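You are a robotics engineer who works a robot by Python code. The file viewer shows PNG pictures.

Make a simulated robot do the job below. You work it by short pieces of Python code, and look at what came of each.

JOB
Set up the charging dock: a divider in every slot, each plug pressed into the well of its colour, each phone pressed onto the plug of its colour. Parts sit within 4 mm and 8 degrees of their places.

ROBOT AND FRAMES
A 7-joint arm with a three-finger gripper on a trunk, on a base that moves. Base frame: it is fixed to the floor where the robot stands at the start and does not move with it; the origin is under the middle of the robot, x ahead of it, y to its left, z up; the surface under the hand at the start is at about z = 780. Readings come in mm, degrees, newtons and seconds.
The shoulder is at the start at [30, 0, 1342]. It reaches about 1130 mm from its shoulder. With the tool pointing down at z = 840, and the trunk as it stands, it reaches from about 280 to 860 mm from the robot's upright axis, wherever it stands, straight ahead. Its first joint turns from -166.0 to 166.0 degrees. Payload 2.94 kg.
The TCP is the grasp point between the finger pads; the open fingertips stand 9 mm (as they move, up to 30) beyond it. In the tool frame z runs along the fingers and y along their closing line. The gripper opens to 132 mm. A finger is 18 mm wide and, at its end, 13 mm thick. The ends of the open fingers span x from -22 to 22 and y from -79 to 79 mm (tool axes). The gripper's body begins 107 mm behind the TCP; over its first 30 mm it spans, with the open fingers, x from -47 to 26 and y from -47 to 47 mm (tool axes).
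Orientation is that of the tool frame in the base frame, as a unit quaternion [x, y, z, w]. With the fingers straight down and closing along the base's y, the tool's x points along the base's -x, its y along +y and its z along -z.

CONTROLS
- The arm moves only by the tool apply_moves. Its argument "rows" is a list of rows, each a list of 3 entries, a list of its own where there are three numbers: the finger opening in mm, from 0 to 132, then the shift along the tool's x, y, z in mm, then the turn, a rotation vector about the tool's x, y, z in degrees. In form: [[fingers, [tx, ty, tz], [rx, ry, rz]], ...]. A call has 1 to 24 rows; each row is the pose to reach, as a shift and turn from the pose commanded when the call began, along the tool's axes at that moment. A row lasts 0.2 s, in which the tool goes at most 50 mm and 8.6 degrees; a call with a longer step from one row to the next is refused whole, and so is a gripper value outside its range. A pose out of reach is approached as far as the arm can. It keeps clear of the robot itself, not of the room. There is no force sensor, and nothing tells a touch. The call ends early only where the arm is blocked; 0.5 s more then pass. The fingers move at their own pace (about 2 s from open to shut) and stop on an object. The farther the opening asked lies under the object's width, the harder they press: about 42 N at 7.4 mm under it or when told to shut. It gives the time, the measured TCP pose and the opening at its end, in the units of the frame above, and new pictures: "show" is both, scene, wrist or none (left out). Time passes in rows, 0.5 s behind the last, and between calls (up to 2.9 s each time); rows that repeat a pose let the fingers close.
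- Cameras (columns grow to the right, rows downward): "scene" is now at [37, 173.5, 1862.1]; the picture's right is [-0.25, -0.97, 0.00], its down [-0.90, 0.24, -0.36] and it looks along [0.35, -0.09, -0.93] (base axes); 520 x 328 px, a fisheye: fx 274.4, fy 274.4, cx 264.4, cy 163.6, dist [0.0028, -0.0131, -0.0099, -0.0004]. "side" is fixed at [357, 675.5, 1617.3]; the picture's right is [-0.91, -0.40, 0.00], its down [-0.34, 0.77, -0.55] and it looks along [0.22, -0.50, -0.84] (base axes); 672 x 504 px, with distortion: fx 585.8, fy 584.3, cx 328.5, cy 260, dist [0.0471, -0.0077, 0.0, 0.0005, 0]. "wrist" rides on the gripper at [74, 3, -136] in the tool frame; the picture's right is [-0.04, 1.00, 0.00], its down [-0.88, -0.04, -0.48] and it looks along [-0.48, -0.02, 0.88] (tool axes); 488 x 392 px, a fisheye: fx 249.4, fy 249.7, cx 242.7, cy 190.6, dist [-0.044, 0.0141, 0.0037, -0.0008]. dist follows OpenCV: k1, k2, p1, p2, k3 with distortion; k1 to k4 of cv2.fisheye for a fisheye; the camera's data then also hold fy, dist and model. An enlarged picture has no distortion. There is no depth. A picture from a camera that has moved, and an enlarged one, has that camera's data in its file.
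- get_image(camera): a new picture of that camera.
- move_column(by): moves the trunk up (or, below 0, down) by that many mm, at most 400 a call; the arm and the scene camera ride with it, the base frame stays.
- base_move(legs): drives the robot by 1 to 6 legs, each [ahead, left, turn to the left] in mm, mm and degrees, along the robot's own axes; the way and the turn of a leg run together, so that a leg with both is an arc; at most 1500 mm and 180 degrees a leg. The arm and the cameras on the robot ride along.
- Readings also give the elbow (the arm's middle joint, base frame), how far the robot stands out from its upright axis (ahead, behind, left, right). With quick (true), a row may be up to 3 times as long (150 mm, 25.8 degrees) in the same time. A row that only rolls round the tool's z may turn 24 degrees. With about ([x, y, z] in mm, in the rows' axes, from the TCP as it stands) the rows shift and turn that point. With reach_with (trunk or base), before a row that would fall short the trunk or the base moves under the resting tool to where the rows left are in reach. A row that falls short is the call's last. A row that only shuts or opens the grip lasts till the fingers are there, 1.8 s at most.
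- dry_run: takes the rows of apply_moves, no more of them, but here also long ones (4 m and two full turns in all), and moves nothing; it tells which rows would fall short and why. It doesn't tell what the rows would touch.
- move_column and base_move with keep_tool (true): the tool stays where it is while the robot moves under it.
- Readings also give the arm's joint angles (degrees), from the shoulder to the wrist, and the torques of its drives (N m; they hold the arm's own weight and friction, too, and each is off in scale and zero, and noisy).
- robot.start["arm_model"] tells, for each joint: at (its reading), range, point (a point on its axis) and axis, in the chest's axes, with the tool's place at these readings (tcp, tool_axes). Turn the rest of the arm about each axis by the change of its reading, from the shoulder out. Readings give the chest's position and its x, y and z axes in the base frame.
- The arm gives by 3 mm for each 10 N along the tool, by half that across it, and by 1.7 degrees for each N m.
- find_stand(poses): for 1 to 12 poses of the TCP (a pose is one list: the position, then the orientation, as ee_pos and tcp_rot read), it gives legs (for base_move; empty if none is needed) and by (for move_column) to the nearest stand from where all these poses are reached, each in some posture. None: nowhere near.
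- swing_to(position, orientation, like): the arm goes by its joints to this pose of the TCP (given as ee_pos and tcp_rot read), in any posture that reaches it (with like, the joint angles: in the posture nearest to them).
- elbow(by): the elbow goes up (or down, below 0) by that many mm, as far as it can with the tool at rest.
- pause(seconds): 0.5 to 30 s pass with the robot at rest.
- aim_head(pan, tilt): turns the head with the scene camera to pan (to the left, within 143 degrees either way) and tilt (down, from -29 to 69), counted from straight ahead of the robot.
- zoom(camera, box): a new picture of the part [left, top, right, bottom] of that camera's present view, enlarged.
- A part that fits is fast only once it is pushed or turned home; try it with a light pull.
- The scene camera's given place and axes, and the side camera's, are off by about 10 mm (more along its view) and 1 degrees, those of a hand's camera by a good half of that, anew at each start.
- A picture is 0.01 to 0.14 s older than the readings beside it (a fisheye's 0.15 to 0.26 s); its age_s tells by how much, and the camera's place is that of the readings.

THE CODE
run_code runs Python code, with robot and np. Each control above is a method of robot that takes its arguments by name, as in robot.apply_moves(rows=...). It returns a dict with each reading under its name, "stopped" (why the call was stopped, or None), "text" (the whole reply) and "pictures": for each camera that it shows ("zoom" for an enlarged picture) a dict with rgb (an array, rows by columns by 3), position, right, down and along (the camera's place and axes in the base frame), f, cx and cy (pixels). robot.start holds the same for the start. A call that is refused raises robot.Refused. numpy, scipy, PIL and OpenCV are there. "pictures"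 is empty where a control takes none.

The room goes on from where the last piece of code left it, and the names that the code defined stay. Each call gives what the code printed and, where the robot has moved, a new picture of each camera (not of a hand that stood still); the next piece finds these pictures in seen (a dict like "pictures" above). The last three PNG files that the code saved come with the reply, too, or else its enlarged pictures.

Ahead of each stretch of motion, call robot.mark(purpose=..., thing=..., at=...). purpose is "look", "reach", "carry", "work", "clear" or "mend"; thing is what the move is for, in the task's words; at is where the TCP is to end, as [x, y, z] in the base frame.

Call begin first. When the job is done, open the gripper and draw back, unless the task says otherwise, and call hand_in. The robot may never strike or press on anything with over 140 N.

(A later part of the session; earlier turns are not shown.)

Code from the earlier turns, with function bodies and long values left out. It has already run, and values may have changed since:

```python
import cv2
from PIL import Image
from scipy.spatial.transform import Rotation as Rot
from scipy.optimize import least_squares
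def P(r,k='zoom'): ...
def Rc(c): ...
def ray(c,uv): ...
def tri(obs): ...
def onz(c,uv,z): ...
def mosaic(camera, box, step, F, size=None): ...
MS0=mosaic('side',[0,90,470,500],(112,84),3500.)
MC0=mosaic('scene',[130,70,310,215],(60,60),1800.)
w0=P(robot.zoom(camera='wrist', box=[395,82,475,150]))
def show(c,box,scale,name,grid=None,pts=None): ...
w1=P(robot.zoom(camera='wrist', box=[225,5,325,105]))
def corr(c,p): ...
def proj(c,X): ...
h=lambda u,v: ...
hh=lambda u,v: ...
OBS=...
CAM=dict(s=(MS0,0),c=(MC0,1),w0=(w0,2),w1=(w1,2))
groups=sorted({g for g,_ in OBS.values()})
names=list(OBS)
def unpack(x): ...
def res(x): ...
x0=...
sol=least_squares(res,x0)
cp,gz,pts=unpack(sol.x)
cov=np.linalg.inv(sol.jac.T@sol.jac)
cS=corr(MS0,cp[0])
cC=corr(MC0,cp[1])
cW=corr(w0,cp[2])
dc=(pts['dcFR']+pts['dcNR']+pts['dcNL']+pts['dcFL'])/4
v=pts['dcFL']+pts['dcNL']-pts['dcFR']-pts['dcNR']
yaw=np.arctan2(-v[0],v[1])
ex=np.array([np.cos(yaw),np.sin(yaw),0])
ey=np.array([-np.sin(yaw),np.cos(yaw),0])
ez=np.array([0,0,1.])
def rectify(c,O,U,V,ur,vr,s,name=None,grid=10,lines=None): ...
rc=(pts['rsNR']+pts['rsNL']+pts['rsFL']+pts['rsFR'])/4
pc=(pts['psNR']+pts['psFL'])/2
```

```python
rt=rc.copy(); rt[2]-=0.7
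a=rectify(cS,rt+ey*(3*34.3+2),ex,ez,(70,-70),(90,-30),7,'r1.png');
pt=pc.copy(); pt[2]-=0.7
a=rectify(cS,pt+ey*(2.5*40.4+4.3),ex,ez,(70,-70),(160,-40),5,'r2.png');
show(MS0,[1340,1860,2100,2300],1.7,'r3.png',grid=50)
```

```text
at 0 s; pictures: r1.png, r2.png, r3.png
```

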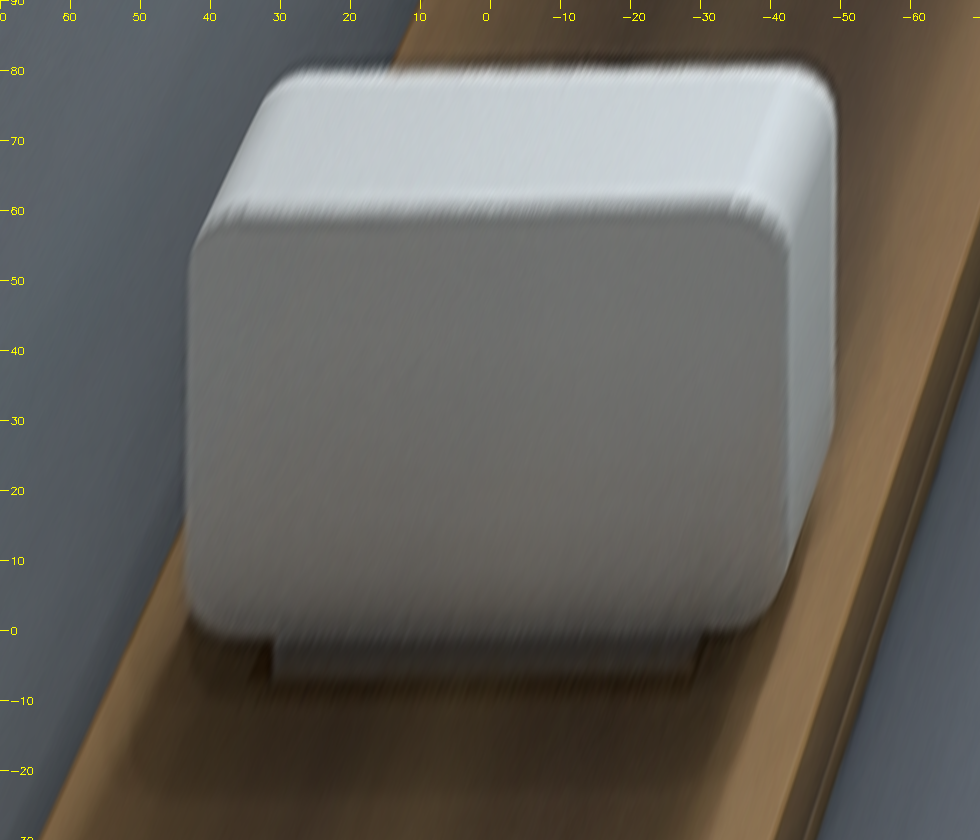

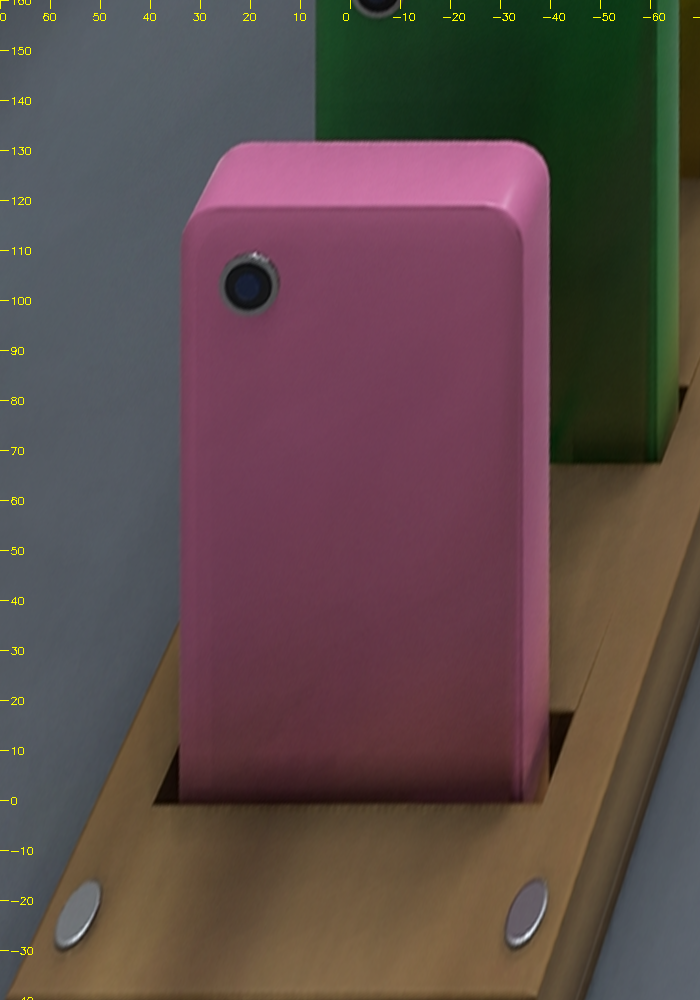

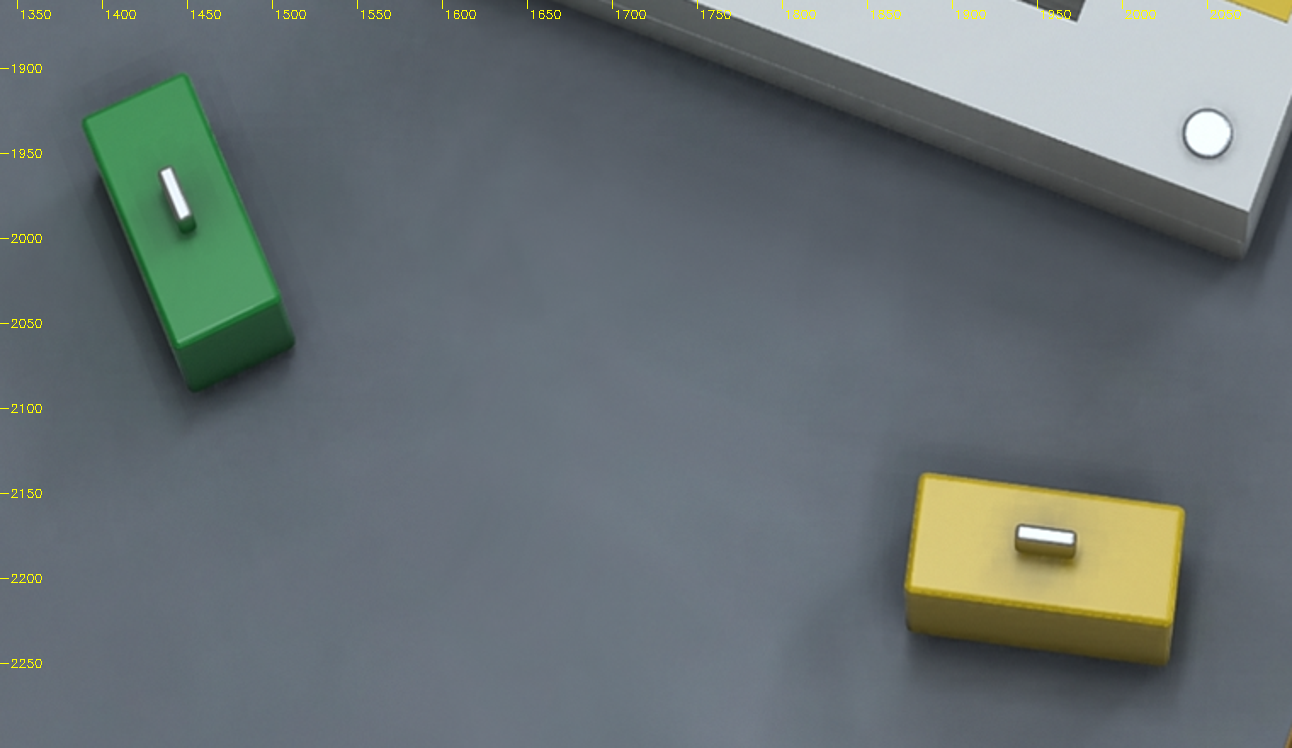

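```python
from scipy.ndimage import map_coordinates, gaussian_filter1d
def T(p=(0,0,0),r=None,yaw=None):
    M=np.eye(4); M[:3,3]=p
    if r is not None: M[:3,:3]=Rot.from_rotvec(np.radians(r)).as_matrix()
    if yaw is not None: M[:3,:3]=Rot.from_euler('z',yaw,degrees=True).as_matrix()
    return M
def app(M,X): X=np.asarray(X,float); return X@M[:3,:3].T+M[:3,3]
inv=np.linalg.inv
def camT(c):
    M=np.eye(4); M[:3,:3]=(c['R'] if 'R' in c else Rc(c)).T; M[:3,3]=c['position']; return M
def projT(c,Tc,X):
    q=app(inv(Tc),np.atleast_2d(X)); return np.c_[c['f']*q[:,0]/q[:,2]+c['cx'],c['f']*q[:,1]/q[:,2]+c['cy']]
def withT(c,Tc):
    d=dict(c); d['position']=Tc[:3,3].copy(); d['R']=Tc[:3,:3].T.copy(); d['right'],d['down'],d['along']=d['R']; return d
def rect(cx,cy,z,lx,ly):
    q=[(cx-lx/2,cy-ly/2,z),(cx+lx/2,cy-ly/2,z),(cx+lx/2,cy+ly/2,z),(cx-lx/2,cy+ly/2,z)]
    return [(q[i],q[(i+1)%4]) for i in range(4)]
def lin(c):
    if 'lin' not in c:
        c['lin']=cv2.GaussianBlur(c['rgb'].astype(np.float32),(0,0),0.8)
    return c['lin']
def find_edges(c,Tc,segs,rng,step=2.,trim=1.,thr=3.,mask=None):
    """returns arrays: seg index, t, uv of found edge, strength"""
    im=lin(c); H,W=im.shape[:2]; I=[];TT=[];U=[];N=[]
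    for i,(a,b) in enumerate(segs):
        a=np.array(a,float);b=np.array(b,float); L=np.linalg.norm(b-a)
        if L<=2*trim: ts=np.array([.5])
        else: ts=np.linspace(trim/L,1-trim/L,max(2,int((L-2*trim)/step)+1))
        X=a+ts[:,None]*(b-a)
        if (app(inv(Tc),X)[:,2]<20).any(): continue
        uv=projT(c,Tc,X); e=projT(c,Tc,[a,b]); d=e[1]-e[0]; d/=np.linalg.norm(d)+1e-9
        I+=[i]*len(ts);TT+=list(ts);U.append(uv);N.append(np.tile([-d[1],d[0]],(len(ts),1)))
    if not U: return np.zeros(0,int),np.zeros(0),np.zeros((0,2)),np.zeros(0)
    I=np.array(I);TT=np.array(TT);U=np.vstack(U);N=np.vstack(N)
    m=rng+5; ok=(U[:,0]>m)&(U[:,0]<W-m)&(U[:,1]>m)&(U[:,1]<H-m)
    if mask is not None: ok&=mask(U)
    I,TT,U,N=I[ok],TT[ok],U[ok],N[ok]
    if len(I)==0: return I,TT,U,np.zeros(0)
    s=np.arange(-rng-2,rng+2.01,.25); Tn=np.c_[N[:,1],-N[:,0]]; prof=0
    for o in (-1.5,0,1.5):
        Q=(U[:,None,:]+s[None,:,None]*N[:,None,:]+o*Tn[:,None,:]).astype(np.float32)
        prof=prof+cv2.remap(im,Q[...,0],Q[...,1],cv2.INTER_CUBIC)/3
    g=np.linalg.norm(gaussian_filter1d(prof,2.5,axis=1,order=1),axis=2)*4
    gg=g[:,8:-8]; k=np.argmax(gg,1); good=(k>0)&(k<gg.shape[1]-1); k=k+8; r=np.arange(len(k))
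    y0,y1,y2=g[r,k-1],g[r,k],g[r,k+1]; dd=np.clip(.5*(y0-y2)/(y0-2*y1+y2-1e-9),-1,1)
    off=s[k]+.25*dd; good&=y1>thr
    return I[good],TT[good],(U+off[:,None]*N)[good],y1[good]
def edge_res(c,Tc,segs,E):
    I,TT,U,_=E; S=np.array(segs,float)
    A=projT(c,Tc,S[:,0])[I];B=projT(c,Tc,S[:,1])[I]; d=B-A; d/=np.linalg.norm(d,axis=1)[:,None]
    return (U-A)[:,0]*(-d[:,1])+(U-A)[:,1]*d[:,0]
def draw(c,Tc,segs,name,scale=1,pad=30,E=None,box=None,save=True):
    S=np.array(segs,float); A=projT(c,Tc,S[:,0]);B=projT(c,Tc,S[:,1]); H,W=c['rgb'].shape[:2]
    if box is None:
        al=np.vstack([A,B]); box=[max(0,al[:,0].min()-pad),max(0,al[:,1].min()-pad),min(W,al[:,0].max()+pad),min(H,al[:,1].max()+pad)]
    l,t,r,b=[int(v) for v in box]
    a=cv2.resize(c['rgb'][t:b,l:r],None,fx=scale,fy=scale,interpolation=cv2.INTER_CUBIC)
    f=lambda p:tuple(np.round((((np.clip(p,-5000,9000)-[l,t])+.5)*scale-.5)*16).astype(int).tolist())
    for p,q in zip(A,B): cv2.line(a,f(p),f(q),(255,0,0),1,cv2.LINE_AA,4)
    if E is not None:
        for p in E[2]: cv2.circle(a,f(p),16,(0,255,255),-1,cv2.LINE_AA,4)
    if save: Image.fromarray(a).save(name)
    return a
COL=['purple','orange','green','pink','blue','yellow']   # wells from -y to +y
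def dock_segs(d,parts='lswo'):
    L,W,wl,ww,sl,sw,ll,lw,lx=d; s=[]
    if 'l' in parts:
        for i in range(6): s+=rect(lx,(i-2.5)*42,0,ll,lw)
    if 's' in parts:
        for i in range(7): s+=rect(0,(i-3)*42,0,sl,sw)
    if 'w' in parts:
        for i in range(6): s+=rect(0,(i-2.5)*42,0,wl,ww)
    if 'o' in parts: s+=rect(0,0,0,W,L)
    return s
# dock frame cameras (pitch taken as 42 mm)
k=42/42.5; TD0=T(dc,yaw=np.degrees(yaw))
def toD(c):
    M=inv(TD0)@camT(c); M[:3,3]*=k; return M
cams=[MS0,MC0,w0]; TC=[toD(cS),toD(cC),toD(cW)]
dd=np.array([290,124,37,17,61,5,16,26,-50.])
for it,rng in enumerate([5,3,2.5]):
    Es=[find_edges(c,t,dock_segs(dd),rng*(1 if i==0 else .7)) for i,(c,t) in enumerate(zip(cams,TC))]
    def f(x):
        return np.concatenate([edge_res(c,t@T(x[6*i:6*i+3],x[6*i+3:6*i+6]),dock_segs(x[18:]),E) for i,(c,t,E) in enumerate(zip(cams,TC,Es))])
    s=least_squares(f,np.r_[np.zeros(18),dd],loss='soft_l1',f_scale=.3)
    TC=[t@T(s.x[6*i:6*i+3],s.x[6*i+3:6*i+6]) for i,t in enumerate(TC)]; dd=s.x[18:]
    print([len(E[0]) for E in Es],np.median(abs(s.fun)),dd,s.x[:18])
for c,t in zip(cams,TC): print(camT(c)@inv(t))
draw(MS0,TC[0],dock_segs(dd),'r1.png',1,E=Es[0]);
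sc=robot.start['pictures']['scene']
print('wall/floor',onz(cC,(28,838),0),onz(cC,(150,808),0),'legs',onz(cC,(515,1097),0),onz(cC,(1060,945),0))
print('left table',[onz(sc,p,780) for p in [(128,237),(147,326),(75,247)]],'leg',onz(sc,(168,256),0), 'corner',onz(sc,(107,187),0))
```

```text
[1426, 1426, 1410] 0.08548280748714265 [290.09 124.23  36.92  16.87  60.95   4.86  16.04  26.14 -50.02] [ 0.52  3.03  0.31  0.19 -0.03  0.12 -6.86  7.5  -2.71  0.33  0.37  0.17 -0.42  1.82 -0.72  0.21 -0.05 -0.  ]
[1426, 1426, 1412] 0.08482814689486862 [290.09 124.23  36.92  16.87  60.95   4.86  16.04  26.14 -50.02] [ 0.    0.   -0.    0.   -0.   -0.    0.02 -0.04  0.   -0.   -0.    0.   -0.    0.04 -0.01  0.01 -0.   -0.  ]
[1426, 1426, 1412] 0.0846013640898784 [290.09 124.23  36.92  16.87  60.95   4.86  16.04  26.14 -50.02] [-0.    0.    0.    0.    0.    0.    0.01 -0.    0.   -0.   -0.    0.    0.    0.01 -0.01  0.   -0.   -0.  ]
[[  1.    -0.05  -0.01 502.63]
 [  0.05   1.    -0.   285.38]
 [  0.01   0.     1.   809.4 ]
 [  0.     0.     0.     1.  ]]
[[  1.    -0.02   0.01 486.69]
 [  0.02   1.    -0.02 278.74]
 [ -0.01   0.02   1.   789.61]
 [  0.     0.     0.     1.  ]]
[[  1.    -0.05  -0.01 495.74]
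 [  0.05   1.    -0.   272.68]
 [  0.01   0.     1.   810.81]
 [  0.     0.     0.     1.  ]]
wall/floor [ 853.86 1049.23    0.  ] [859.  918.8   0. ] legs [456.23 572.37   0.  ] [485.05 -14.92   0.  ]
left table [array([261.86, 713.65, 780.  ]), array([-125.24,  708.8 ,  780.  ]), array([ 260.33, 1019.12,  780.  ])] leg [233.71 811.62   0.  ] corner [ 851.27 1249.34    0.  ]
at 0 s; pictures: r1.png
```

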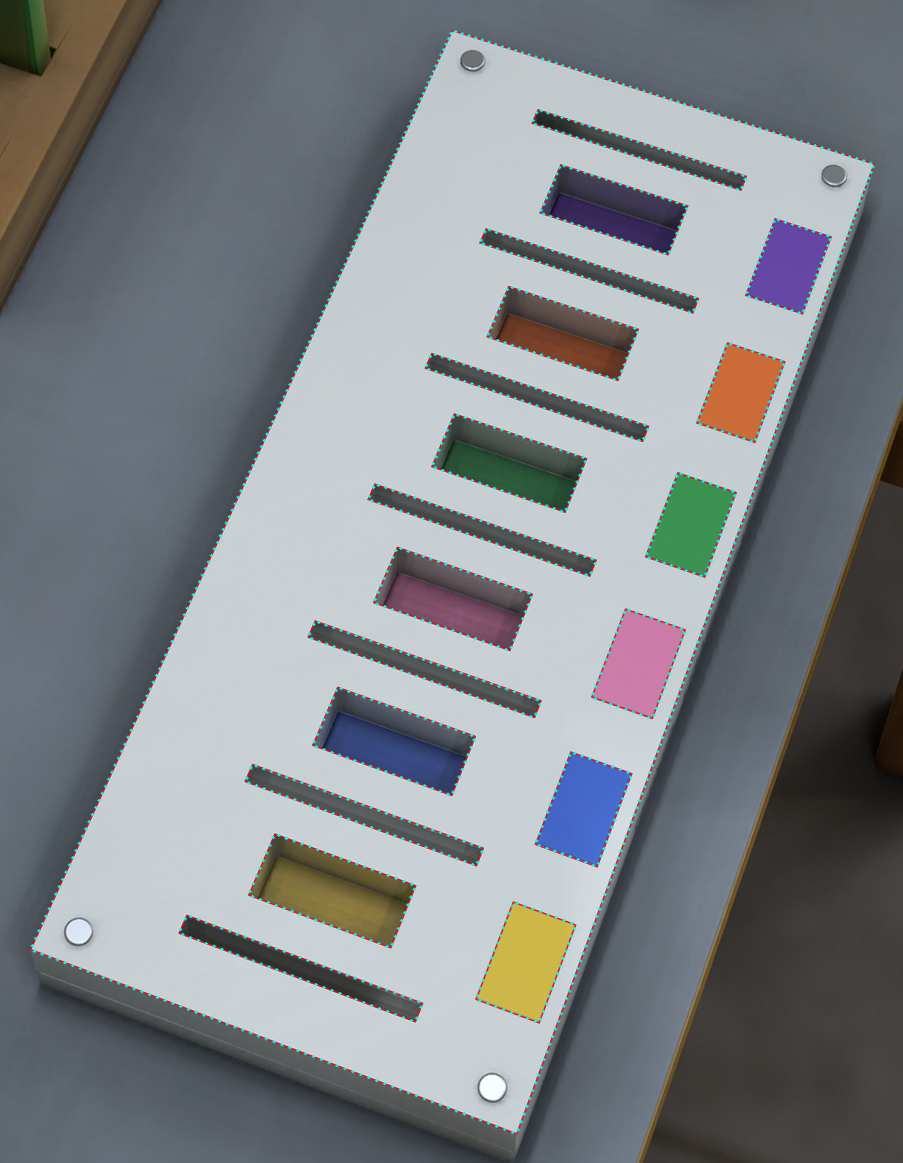

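```python
DD=np.array([290,124,37,17,61,5,16,26,-50.])
TS,TH=TC[0],TC[1]
def box_segs(M,size,campos,z0=None,which='all'):
    """box with top centre at M origin, extending down; returns visible edges (silhouette or all)"""
    lx,ly,lz=size; c=app(inv(M),campos)
    vis={'+x':c[0]>lx/2,'-x':c[0]<-lx/2,'+y':c[1]>ly/2,'-y':c[1]<-ly/2,'+z':c[2]>0,'-z':c[2]<-lz}
    E=[]
    for sx in (1,-1):
        fx='+x' if sx>0 else '-x'
        for z,fz in ((0,'+z'),(-lz,'-z')): E.append((((sx*lx/2,-ly/2,z),(sx*lx/2,ly/2,z)),fx,fz))
        for sy in (1,-1): E.append((((sx*lx/2,sy*ly/2,0),(sx*lx/2,sy*ly/2,-lz)),fx,'+y' if sy>0 else '-y'))
    for sy in (1,-1):
        for z,fz in ((0,'+z'),(-lz,'-z')): E.append((((-lx/2,sy*ly/2,z),(lx/2,sy*ly/2,z)),'+y' if sy>0 else '-y',fz))
    out=[]
    for s,a,b in E:
        n=int(vis[a])+int(vis[b])
        if n==1 or (n==2 and which=='all'): out.append(app(M,s))
    return out
def onzT(c,Tc,uv,z): return onz(withT(c,Tc),uv,z)
# top-face corner clicks (side mosaic, half-size px): two ends of a long edge and the opposite corner
clk=dict(yellow=[(940,1069),(1018,1079),(1014,1113),(937,1103)],green=[(695,965),(722,1031),(753,1018),(725,952)],blue=[(1110,357),(1170,363),(1168,383),(1107,378)],
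 orange=[(484,397),(530,424),(514,441),(467,414)],purple=[(419,552),(484,534),(490,556),(424,574)],pink=[(352,603),(415,618),(402,642),(339,627)])
PL={}
for n,q in clk.items():
    X=np.array([onzT(MS0,TS,h(*p),-2) for p in q]); d=X[1]-X[0]+X[2]-X[3]
    a=(np.degrees(np.arctan2(d[1],d[0]))+90)%180-90
    PL[n]=np.r_[X.mean(0)[:2],a]; print(n,PL[n],np.linalg.norm(d)/2,np.linalg.norm(X[2]-X[1]))
g=np.array([-2.,23,36,16])
def plug_segs(pl,g,Tc,names=COL):
    s=[]
    for n in names: s+=box_segs(T([*pl[n][:2],g[0]],yaw=pl[n][2]),(g[2],g[3],g[1]),Tc[:3,3],which='sil')
    return s
for rng in (7,4,3):
    Es=[find_edges(c,t,plug_segs(PL,g,t),rng*kk,step=1.5,trim=2) for c,t,kk in ((MS0,TS,1),(MC0,TH,.6))]
    def un(x): return {n:x[3*i:3*i+3] for i,n in enumerate(COL)},x[18:22],TH@T(x[22:25],x[25:28])
    ED=find_edges(MC0,TH,dock_segs(DD),2)
    def f(x):
        pl,g_,th=un(x)
        return np.r_[edge_res(MS0,TS,plug_segs(pl,g_,TS),Es[0]),edge_res(MC0,th,plug_segs(pl,g_,TH),Es[1]),edge_res(MC0,th,dock_segs(DD),ED)]
    s=least_squares(f,np.r_[np.concatenate([PL[n] for n in COL]),g,np.zeros(6)],loss='soft_l1',f_scale=.3)
    PL,g,TH=un(s.x); print(g,np.median(abs(s.fun)),s.x[22:])
print(PL)
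ims=[]
for n in COL:
    c0=projT(MS0,TS,[*PL[n][:2],-10])[0]
    ims.append(draw(MS0,TS,plug_segs(PL,g,TS,[n]),'',2,box=[c0[0]-110,c0[1]-110,int(c0[0]-110)+220,int(c0[1]-110)+220],save=False))
Image.fromarray(np.vstack([np.hstack(ims[:3]),np.hstack(ims[3:])])).save('r1.png')
```

```text
yellow [-52.14 196.97  13.91] 35.46550490347911 15.231903519035367
green [ 74.94 196.97 -42.89] 34.74831453445347 15.167913695030272
blue [   7.22 -221.58   14.71] 35.28720445457289 14.780425371438984
orange [336.88 -55.72 -11.79] 34.84219484076177 13.99409902983783
purple [314.4   32.48  40.02] 35.5419108061918 15.06437515008861
pink [330.86  84.46   6.63] 36.065749459885744 15.091760373961238
[-2.25 22.1  35.47 15.24] 0.12555452533385492 [-1.87 -1.16 -0.27 -0.05  0.09 -0.02]
[-2.34 21.85 35.48 15.32] 0.12270793436093541 [ 0.11  0.22  0.02  0.01 -0.01  0.  ]
[-2.38 21.71 35.5  15.35] 0.12162269660267921 [-0.08  0.08  0.04  0.    0.   -0.  ]
{'purple': array([315.17,  31.58,  42.72]), 'orange': array([338.27, -56.13, -14.23]), 'green': array([ 75.41, 196.72, -43.57]), 'pink': array([332.  ,  84.46,   5.32]), 'blue': array([   7.26, -222.07,   12.08]), 'yellow': array([-52.12, 196.82,  13.64])}
at 0 s; pictures: r1.png
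```

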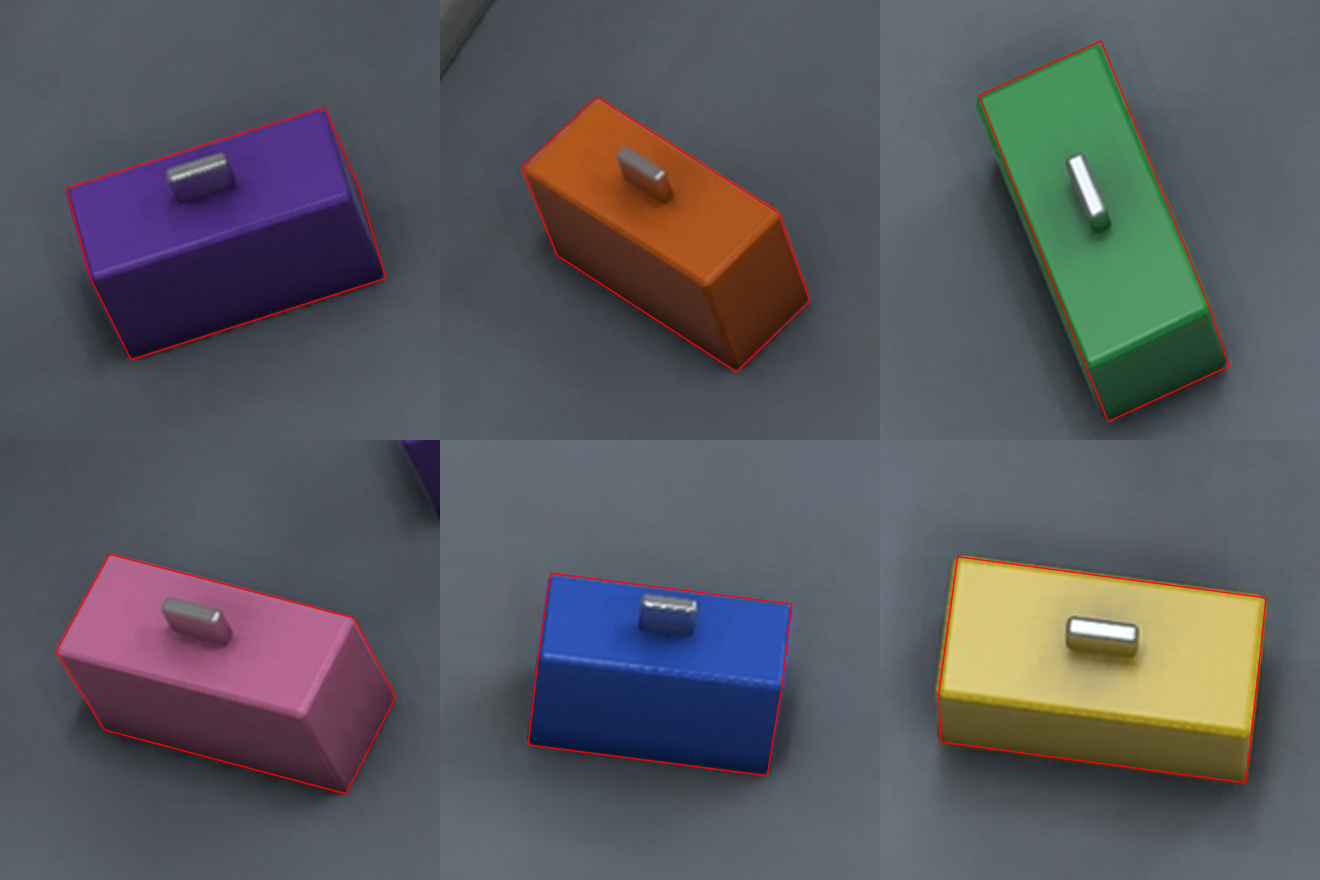

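```python
def fit(segfun,x0,views,rngs=(6,3,2.5),prior=None,verbose=True,**kw):
    x=np.array(x0,float)
    for rng in rngs:
        Es=[find_edges(c,t,segfun(x,i),rng*kk,**kw) for i,(c,t,kk) in enumerate(views)]
        def f(y):
            r=[edge_res(c,t,segfun(y,i),E) for i,((c,t,kk),E) in enumerate(zip(views,Es)) if len(E[0])]
            if prior is not None: r.append(prior(y))
            return np.concatenate(r)
        s=least_squares(f,x,loss='cauchy',f_scale=.5); x=s.x
    if verbose: print(x,'n',[len(E[0]) for E in Es],'med',round(np.median(abs(s.fun)),2))
    return x,Es
V=[(MS0,TS,1),(MC0,TH,.6)]
# well depth
sf=lambda x,i:[((-14,(j-2.5)*42-8.5,-x[0]),(14,(j-2.5)*42-8.5,-x[0])) for j in range(6)]
x,_=fit(sf,[14],V[:1])
# racks
def rack_segs(x,i,ph=False):
    M=T([x[0],x[1],x[2]],yaw=x[3]); L,W=x[4],x[5]
    s=[((-W/2,-L/2,0),(-W/2,L/2,0)),((-W/2,L/2,0),(W/2,L/2,0))]
    if i==1: s+=[((-W/2,-L/2,0),(W/2 if not ph else 0,-L/2,0))]
    s+=[((W/2,L/2-12,0),(W/2,L/2,0))]
    if i==1 and not ph: s+=[((W/2,-L/2+15,0),(W/2,-L/2,0))]
    if i==0: s+=[((-W/2,-L/2,0),(-W/2+15,-L/2,0))]
    return [app(M,q) for q in s]
r0=app(inv(TD0),rc)*k; p0=app(inv(TD0),pc)*k; print(r0,p0)
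RK,Es=fit(rack_segs,[r0[0],r0[1],-5,0,250,100],V,rngs=(8,4,2.5))
a=draw(MS0,TS,rack_segs(RK,0),'r1.png',1,E=Es[0])
PK,Es=fit(lambda x,i:rack_segs(x,i,True),[p0[0],p0[1],6,0,250,100],V,rngs=(8,4,2.5))
a=draw(MS0,TS,rack_segs(PK,0,True),'r2.png',1,E=Es[0])
```

```text
[13.99] n [82] med 0.7
[199.64 150.68  -4.17] [ 199.7  -148.62    6.92]
[200.43 149.83  -5.62  -0.01 249.73 100.07] n [187, 206] med 0.13
[ 200.18 -150.26    5.42   -0.05  250.15   99.81] n [186, 203] med 0.12
at 0 s; pictures: r1.png, r2.png
```

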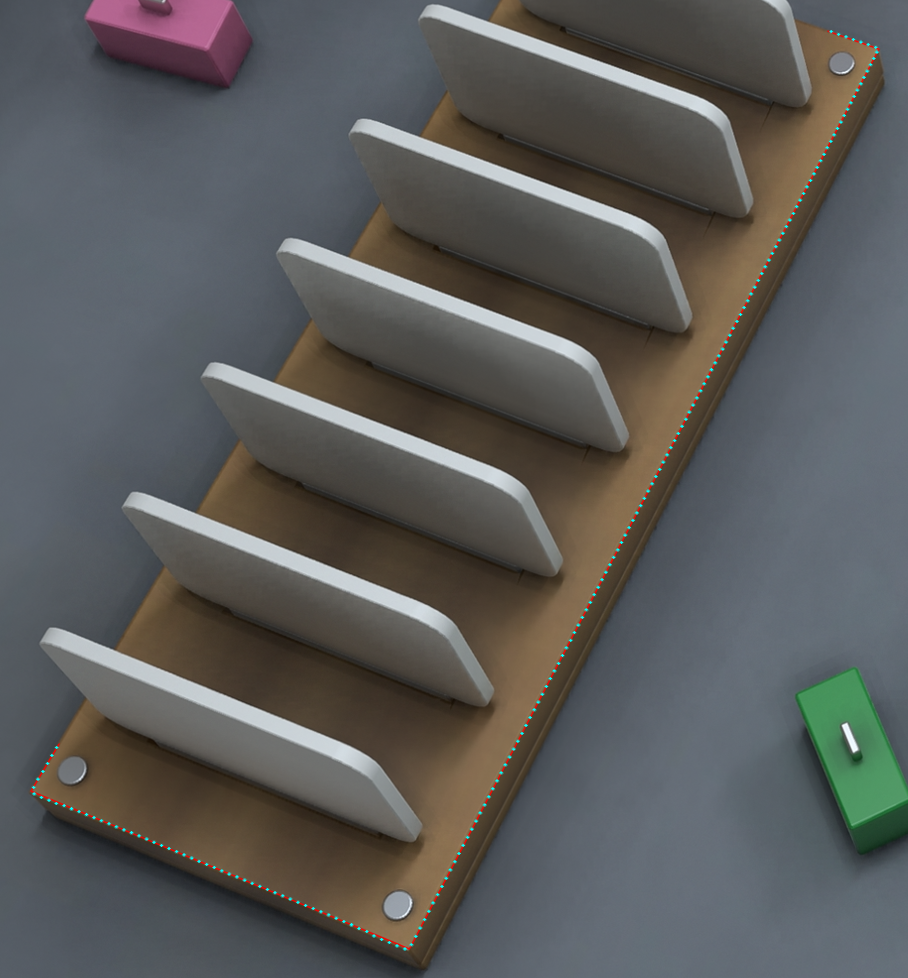

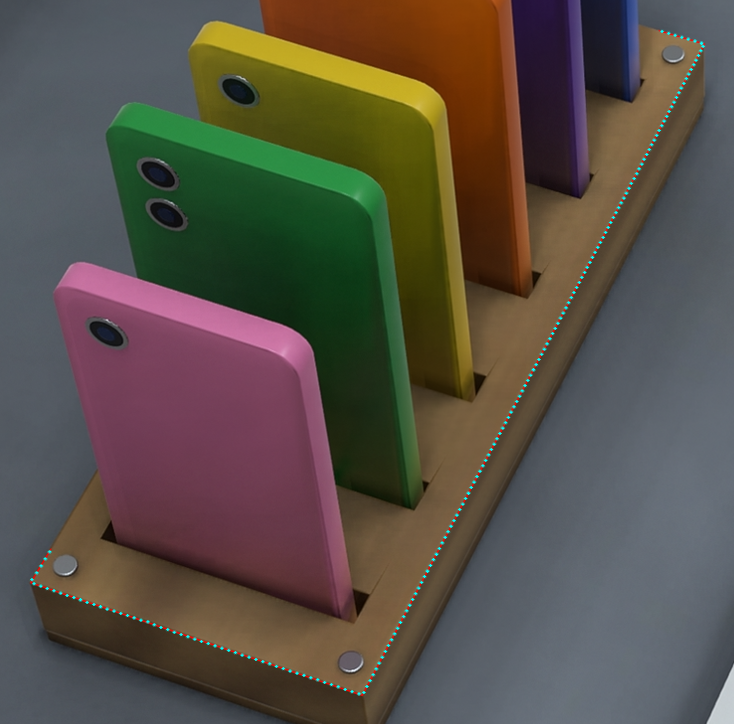

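```python
def slab_segs(M,W,Tk,H,campos,r=7,zmin=None,far_len=None,bottom=False):
    """upright slab, top centre at M; straight parts of the visible long edges"""
    c=app(inv(M),campos); s=[]; zl=-(H-r) if zmin is None else zmin
    for sy in (1,-1):
        s.append(((-W/2+r,sy*Tk/2,0),(W/2-r,sy*Tk/2,0)))
        s.append(((-W/2,sy*Tk/2,-r),(-W/2,sy*Tk/2,zl)))
    if abs(c[1])>Tk/2+100:
        sy=np.sign(c[1]); s.append(((W/2,sy*Tk/2,-r),(W/2,sy*Tk/2,zl if far_len is None else -far_len)))
    return [app(M,q) for q in s]
def div_segs(x,i):
    s=[]
    for j in range(7):
        M=T([200+x[3+3*j],150+(j-3)*34+x[4+3*j],x[0]],r=[x[5+3*j],0,0])
        s+=slab_segs(M,x[1],x[2],60,V[i][1][:3,3],r=8,far_len=35)
    return s
DV,Es=fit(div_segs,np.r_[54,84,4,np.zeros(21)],V,rngs=(5,3,2.5))
draw(MS0,TS,div_segs(DV,0),'r1.png',1,E=Es[0]);
PHO=['blue','purple','orange','yellow','green','pink']  # from -y to +y
PH={}; allseg=[[],[]]
for j,(n,top,W) in enumerate(zip(PHO,[(136,),(138,),(126,),(121.5,),(132,),(115,)],[75,76,71,69,73,68])):
    y=-150+(j-2.5)*40
    # initial height from the far top corner in the side picture
    uv=dict(blue=(845,62),purple=(815,106),orange=(788,175),yellow=(757,234),green=(718,274),pink=(690,354))[n]
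    o,d=ray(withT(MS0,TS),h(*uv)); z=(o+d*(y-4.3-o[1])/d[1])[2]
    sf=lambda x,i,y=y:slab_segs(T([200+x[0],y+x[1],x[2]],r=[x[5],0,0]),x[3],x[4],x[2]-6,V[i][1][:3,3],r=9,far_len=40)
    print(n,z,end=' ')
    x,Es=fit(sf,[0,0,z,W,8.5,0],V,rngs=(9,4,2.5)); PH[n]=x
    for i in (0,1): allseg[i]+=sf(x,i)
draw(MS0,TS,allseg[0],'r2.png',1.2); draw(MC0,TH,allseg[1],'r3.png',3);
```

```text
[54.16 83.96  3.75  0.29 -0.05  0.02  0.31 -0.09  0.08  0.36 -0.06  0.01  0.37 -0.03 -0.03  0.43 -0.05  0.01  0.48 -0.02  0.01  0.54  0.04 -0.02] n [858, 826] med 0.12
blue 142.28163108095237 [  0.05  -0.11 142.04  74.77   8.25   0.02] n [184, 185] med 0.14
purple 145.86384542011535 [  0.01  -0.12 145.12  74.77   8.37   0.03] n [191, 188] med 0.15
orange 133.1859287488129 [  0.03  -0.1  132.16  71.74   8.33  -0.01] n [175, 145] med 0.12
yellow 128.9348557631763 [  0.01  -0.06 128.24  69.63   8.36   0.02] n [166, 154] med 0.1
green 140.27190427070377 [ -0.06   0.01 138.38  73.64   8.39   0.05] n [183, 153] med 0.14
pink 124.25761091315917 [  0.08  -0.02 122.24  67.73   8.36  -0.06] n [161, 146] med 0.15
at 0 s; pictures: r1.png, r2.png, r3.png
```

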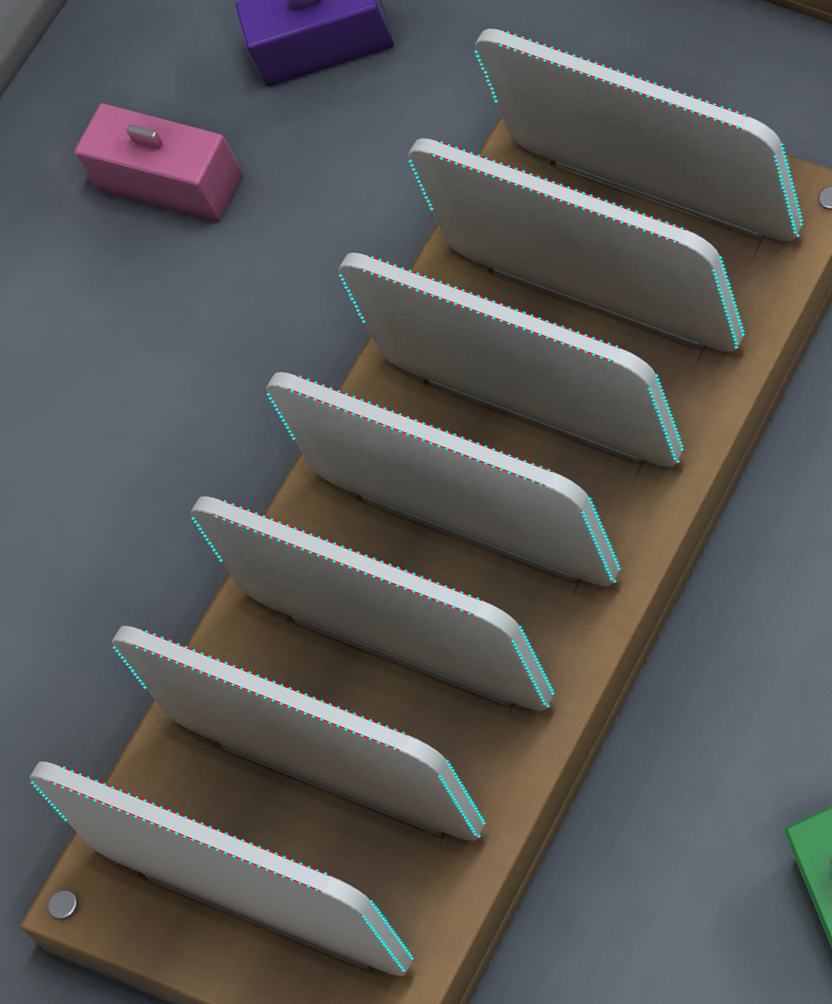

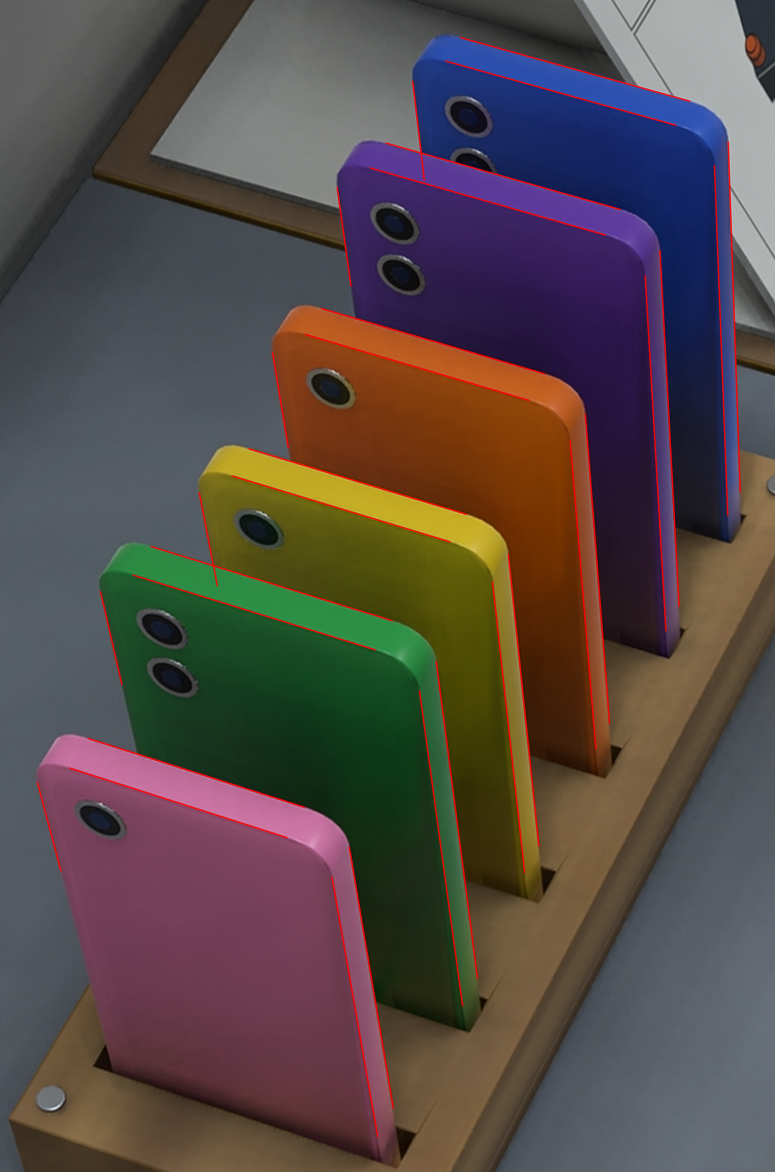

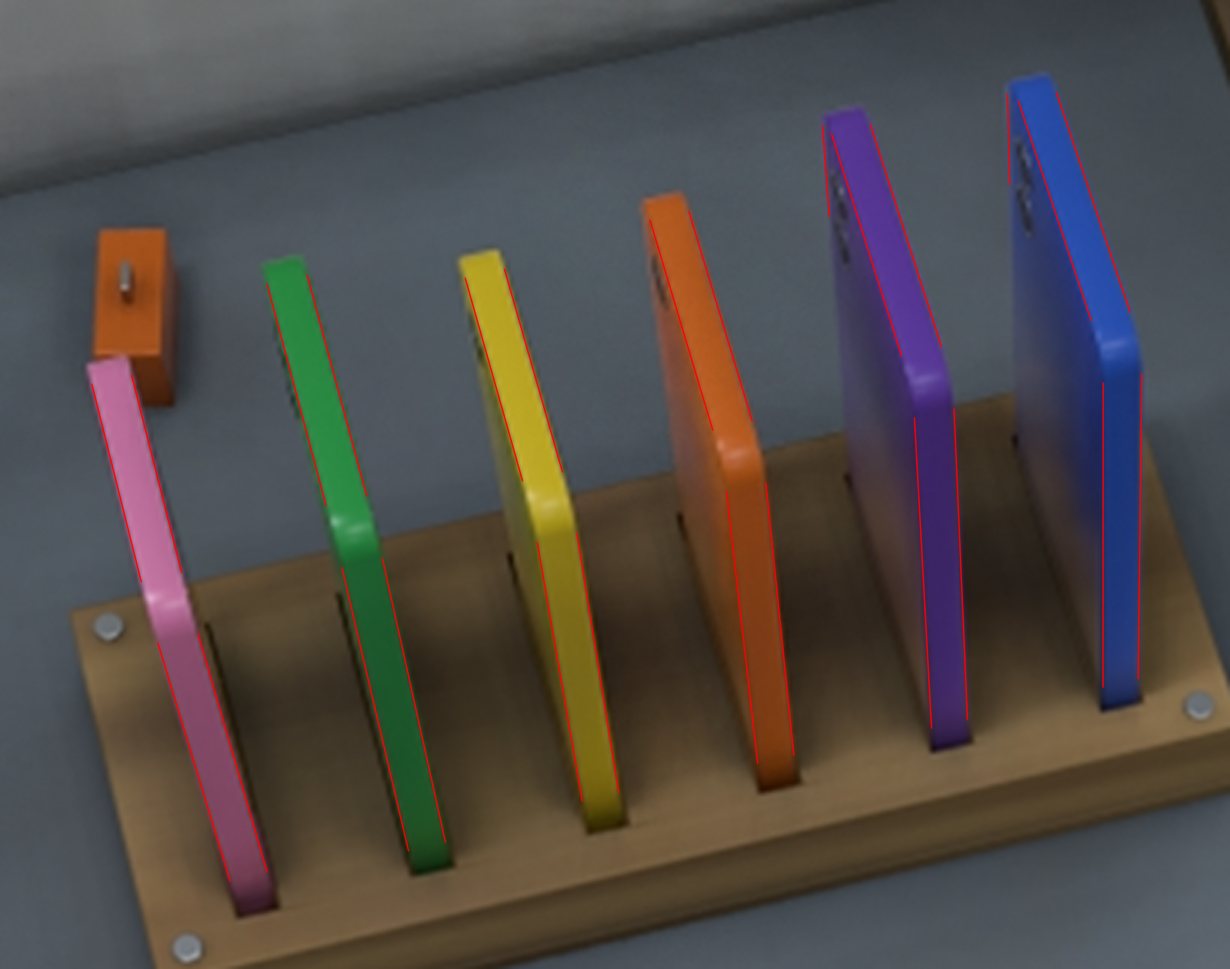

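```python
for n,c,t,uv in [('sFL',MS0,TS,h(8,1027)),('sFR',MS0,TS,h(643,107)),('sNR',MS0,TS,h(1338,310)),('cFL',MC0,TH,(99,353)),('cFR',MC0,TH,(997,157)),('cNL',MC0,TH,(177,999))]:
    print(n,onzT(c,t,uv,-24))
print('wall/floor',onzT(MC0,TH,(28,838),-804),onzT(MC0,TH,(150,808),-804))
TD=T([496,275,805],yaw=2.6)
def tool_down(p,yaw,pitch=0):
    # tool pointing down, closing along y turned by yaw; pitch>0 leans the fingertips toward +x
    return T(p,yaw=yaw)@T(r=[0,-pitch,0])@T(r=[0,180,0])
def pq(M): return [round(float(v),2) for v in M[:3,3]]+[round(float(v),6) for v in Rot.from_matrix(M[:3,:3]).as_quat()]
poses=[pq(TD@tool_down([*PL[n][:2],15],PL[n][2])) for n in COL]+[pq(TD@tool_down([200,252,140],0)),pq(TD@tool_down([200,-250,200],0)),pq(TD@tool_down([0,126,230],0)),pq(TD@tool_down([0,-126,230],0))]
for p in poses: print(p)
r=robot.find_stand(poses=poses); print(r['text'])
# sheet corners
print(tri([(withT(MS0,TS),h(935,172)),(withT(MC0,TH),(1091,376))]))
sh=mosaic('side',[200,0,420,150],(112,84),1500.); Image.fromarray(sh['rgb']).save('r1.png')
sh2=mosaic('scene',[250,20,380,130],(60,60),1300.); Image.fromarray(sh2['rgb']).save('r2.png')
```

```text
sFL [389.24 329.43 -24.  ]
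sFR [ 387.07 -328.39  -24.  ]
sNR [ -88.88 -326.99  -24.  ]
cFL [389.94 327.   -24.  ]
cFR [ 387.32 -330.42  -24.  ]
cNL [-89.4  326.84 -24.  ]
wall/floor [ 397.04  744.19 -804.  ] [ 396.19  614.74 -804.  ]
[809.41, 320.85, 820.0, -0.385281, 0.922799, 0.0, 0.0]
[836.46, 234.27, 820.0, 0.101283, 0.994858, -0.0, 0.0]
[562.41, 474.94, 820.0, 0.34995, 0.936768, -0.0, 0.0]
[823.83, 374.43, 820.0, -0.069084, 0.997611, 0.0, 0.0]
[513.32, 53.49, 820.0, -0.127752, 0.991806, 0.0, 0.0]
[435.01, 469.26, 820.0, -0.141241, 0.989975, 0.0, 0.0]
[684.36, 535.81, 945.0, -0.022687, 0.999743, 0.0, 0.0]
[707.13, 34.33, 1005.0, -0.022687, 0.999743, 0.0, 0.0]
[490.28, 400.87, 1035.0, -0.022687, 0.999743, 0.0, 0.0]
[501.72, 149.13, 1035.0, -0.022687, 0.999743, 0.0, 0.0]
legs: [[150.0, 150.0, 0.0]]
by: -100.0
(array([ 183.09, -340.94,  -19.76]), [0.5, 0.5])
at 0 s; pictures: scene, wrist, side, r1.png, r2.png
```

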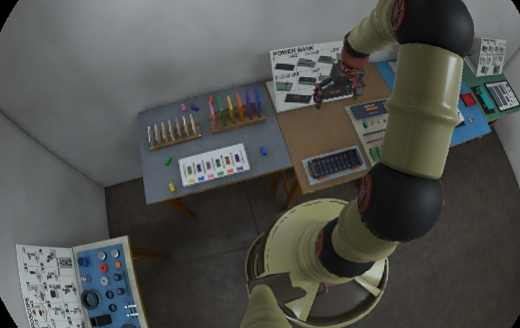

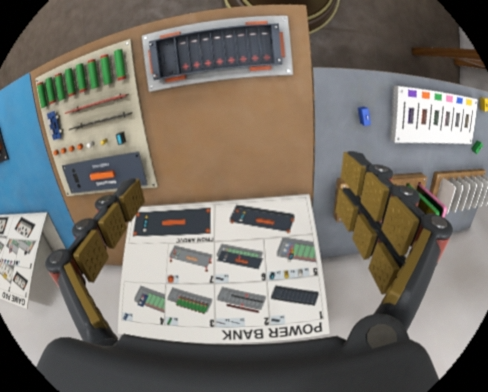

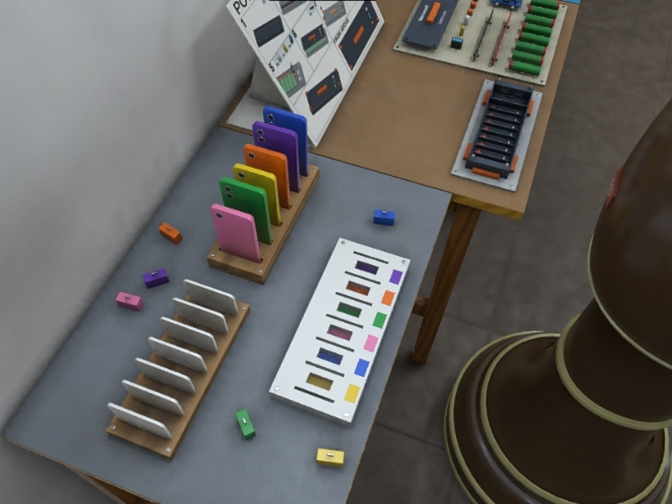

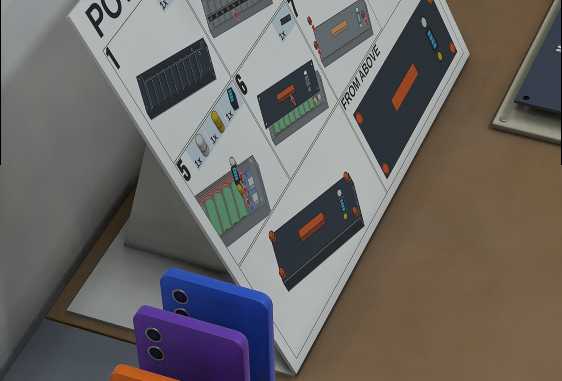

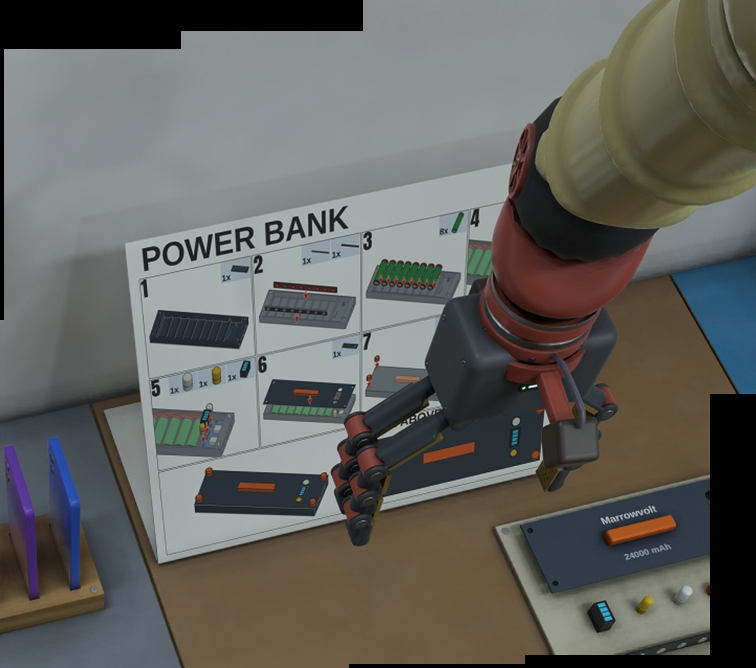

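```python
LOG=[]
def poseT(r):
    M=np.eye(4); M[:3,3]=r['ee_pos']; M[:3,:3]=Rot.from_quat(r['tcp_rot']).as_matrix(); return M
robot.mark(purpose='reach',thing='blue plug',at=[610,79,1126])
r=robot.base_move(legs=[[112,275,0]]); print(r['text']); print(r['ee_pos'],r['tcp_rot']); LAST=r
```

```text
time: 2.5
ee_pos: [612.9, 88.8, 1126.8]
tcp_rot: [-0.004, 1.0, 0.0, -0.001]
width: 132.1
joint angles: [22.8, 10.6, 31.4, 100.7, 0.1, 37.3, -22.9]
joint torques: [0.92, -26.21, -24.8, -9.78, -0.03, -0.11, 0.33]
elbow: [347.9, 197.4, 1699.5]
trunk travel left (down, up): [-406.0, 134.0]
robot x, y, heading: [112.6, 277.6, 0.3]
stands out: [566.0, 272.0, 274.0, 284.0]
chest position: [117.3, 279.2, 1340.8]
chest axes: [[1.0, 0.0069, -0.0043], [-0.0069, 1.0, -0.0001], [0.0043, 0.0002, 1.0]]
head pan, tilt: [-14.6, 68.8]
[612.9, 88.8, 1126.8] [-0.004, 1.0, 0.0, -0.001]
at 3 s; pictures: scene, wrist, side
```

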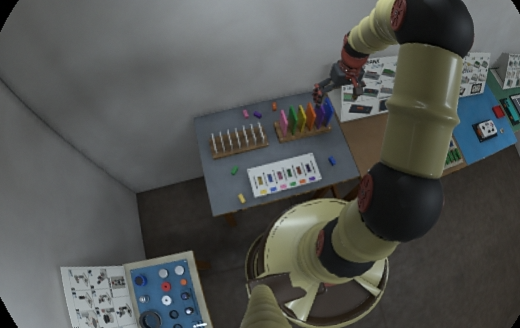

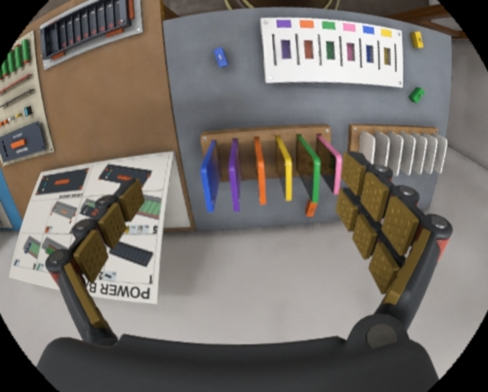

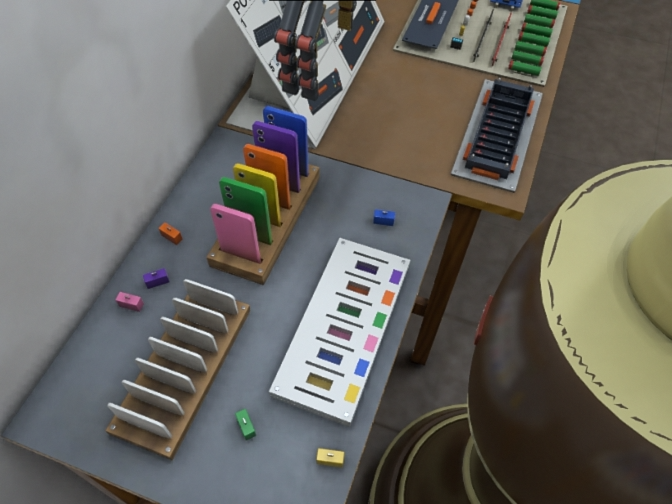

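```python
WF=robot.start['pictures']['wrist']
def fish(Tc,X):
    q=app(inv(Tc),np.atleast_2d(X)); rr=np.hypot(q[:,0],q[:,1]); th=np.arctan2(rr,q[:,2]); k1,k2,k3,k4=WF['dist']
    td=th*(1+k1*th**2+k2*th**4+k3*th**6+k4*th**8); s=td/np.maximum(rr,1e-9)
    return np.c_[WF['f']*q[:,0]*s+WF['cx'],WF['fy']*q[:,1]*s+WF['cy']]
def wmosaic(box,F=1400.,tile=80):
    l,t,r,b=[int(v) for v in box]; l=max(l,30);t=max(t,0);r=min(r,458);b=min(b,340)
    if r-l<tile: l=max(0,(l+r-tile)//2); r=l+tile
    if b-t<tile: t=max(0,(t+b-tile)//2); b=t+tile
    return mosaic('wrist',[l,t,r,b],(tile,tile),F)
def wbox(Tc,X,pad=8):
    uv=fish(Tc,X); return [uv[:,0].min()-pad,uv[:,1].min()-pad,uv[:,0].max()+pad,uv[:,1].max()+pad]
HE0=inv(poseT(robot.start))@camT(WF); print(HE0)
print(inv(poseT(LAST))@camT(seen['wrist']))
def valid_mask(c):
    if 'vm' not in c:
        c['vm']=cv2.erode((c['rgb'].max(2)>0).astype(np.uint8),np.ones((25,25),np.uint8))
    return lambda U:c['vm'][U[:,1].astype(int),U[:,0].astype(int)]>0
def fit_cam(c,Tc,segs,rngs=(12,5,3,2.5),thr=4.,verbose=True,mask=None,step=1.5):
    vm=valid_mask(c); mk=vm if mask is None else (lambda U:vm(U)&mask(U))
    for rng in rngs:
        E=find_edges(c,Tc,segs,rng,step=step,thr=thr,mask=mk)
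        s=least_squares(lambda x:edge_res(c,Tc@T(x[:3],x[3:]),segs,E),np.zeros(6),loss='cauchy',f_scale=max(.4,rng/8))
        Tc=Tc@T(s.x[:3],s.x[3:])
    if verbose: print('cam fit n',len(s.fun),'inl',int((abs(s.fun)<.7).sum()),'med',round(np.median(abs(s.fun)),2))
    return Tc,E,s
TD=camT(w0)@inv(TC[2]); print(TD)
TD=T(TD[:3,3],yaw=2.7)
Tc0=inv(TD)@poseT(LAST)@HE0
W1=wmosaic(wbox(Tc0,np.array(rect(0,0,0,124,290)).reshape(-1,3)),F=1000.)
print(W1['rgb'].shape)
draw(W1,Tc0,dock_segs(DD),'r1.png',1);
fg=P(robot.zoom(camera='side',box=[262,0,374,100])); Image.fromarray(fg['rgb']).save('r2.png')
```

```text
[[  -0.04   -0.88   -0.47   73.7 ]
 [   1.     -0.04   -0.02    3.23]
 [  -0.     -0.47    0.88 -135.21]
 [   0.      0.      0.      1.  ]]
[[  -0.04   -0.88   -0.48   73.15]
 [   1.     -0.04   -0.02    2.48]
 [   0.     -0.48    0.88 -135.45]
 [   0.      0.      0.      1.  ]]
[[  1.    -0.05  -0.01 495.74]
 [  0.05   1.    -0.   272.68]
 [  0.01   0.     1.   810.81]
 [  0.     0.     0.     1.  ]]
(790, 1123, 3)
at 3 s; pictures: r1.png, r2.png
```

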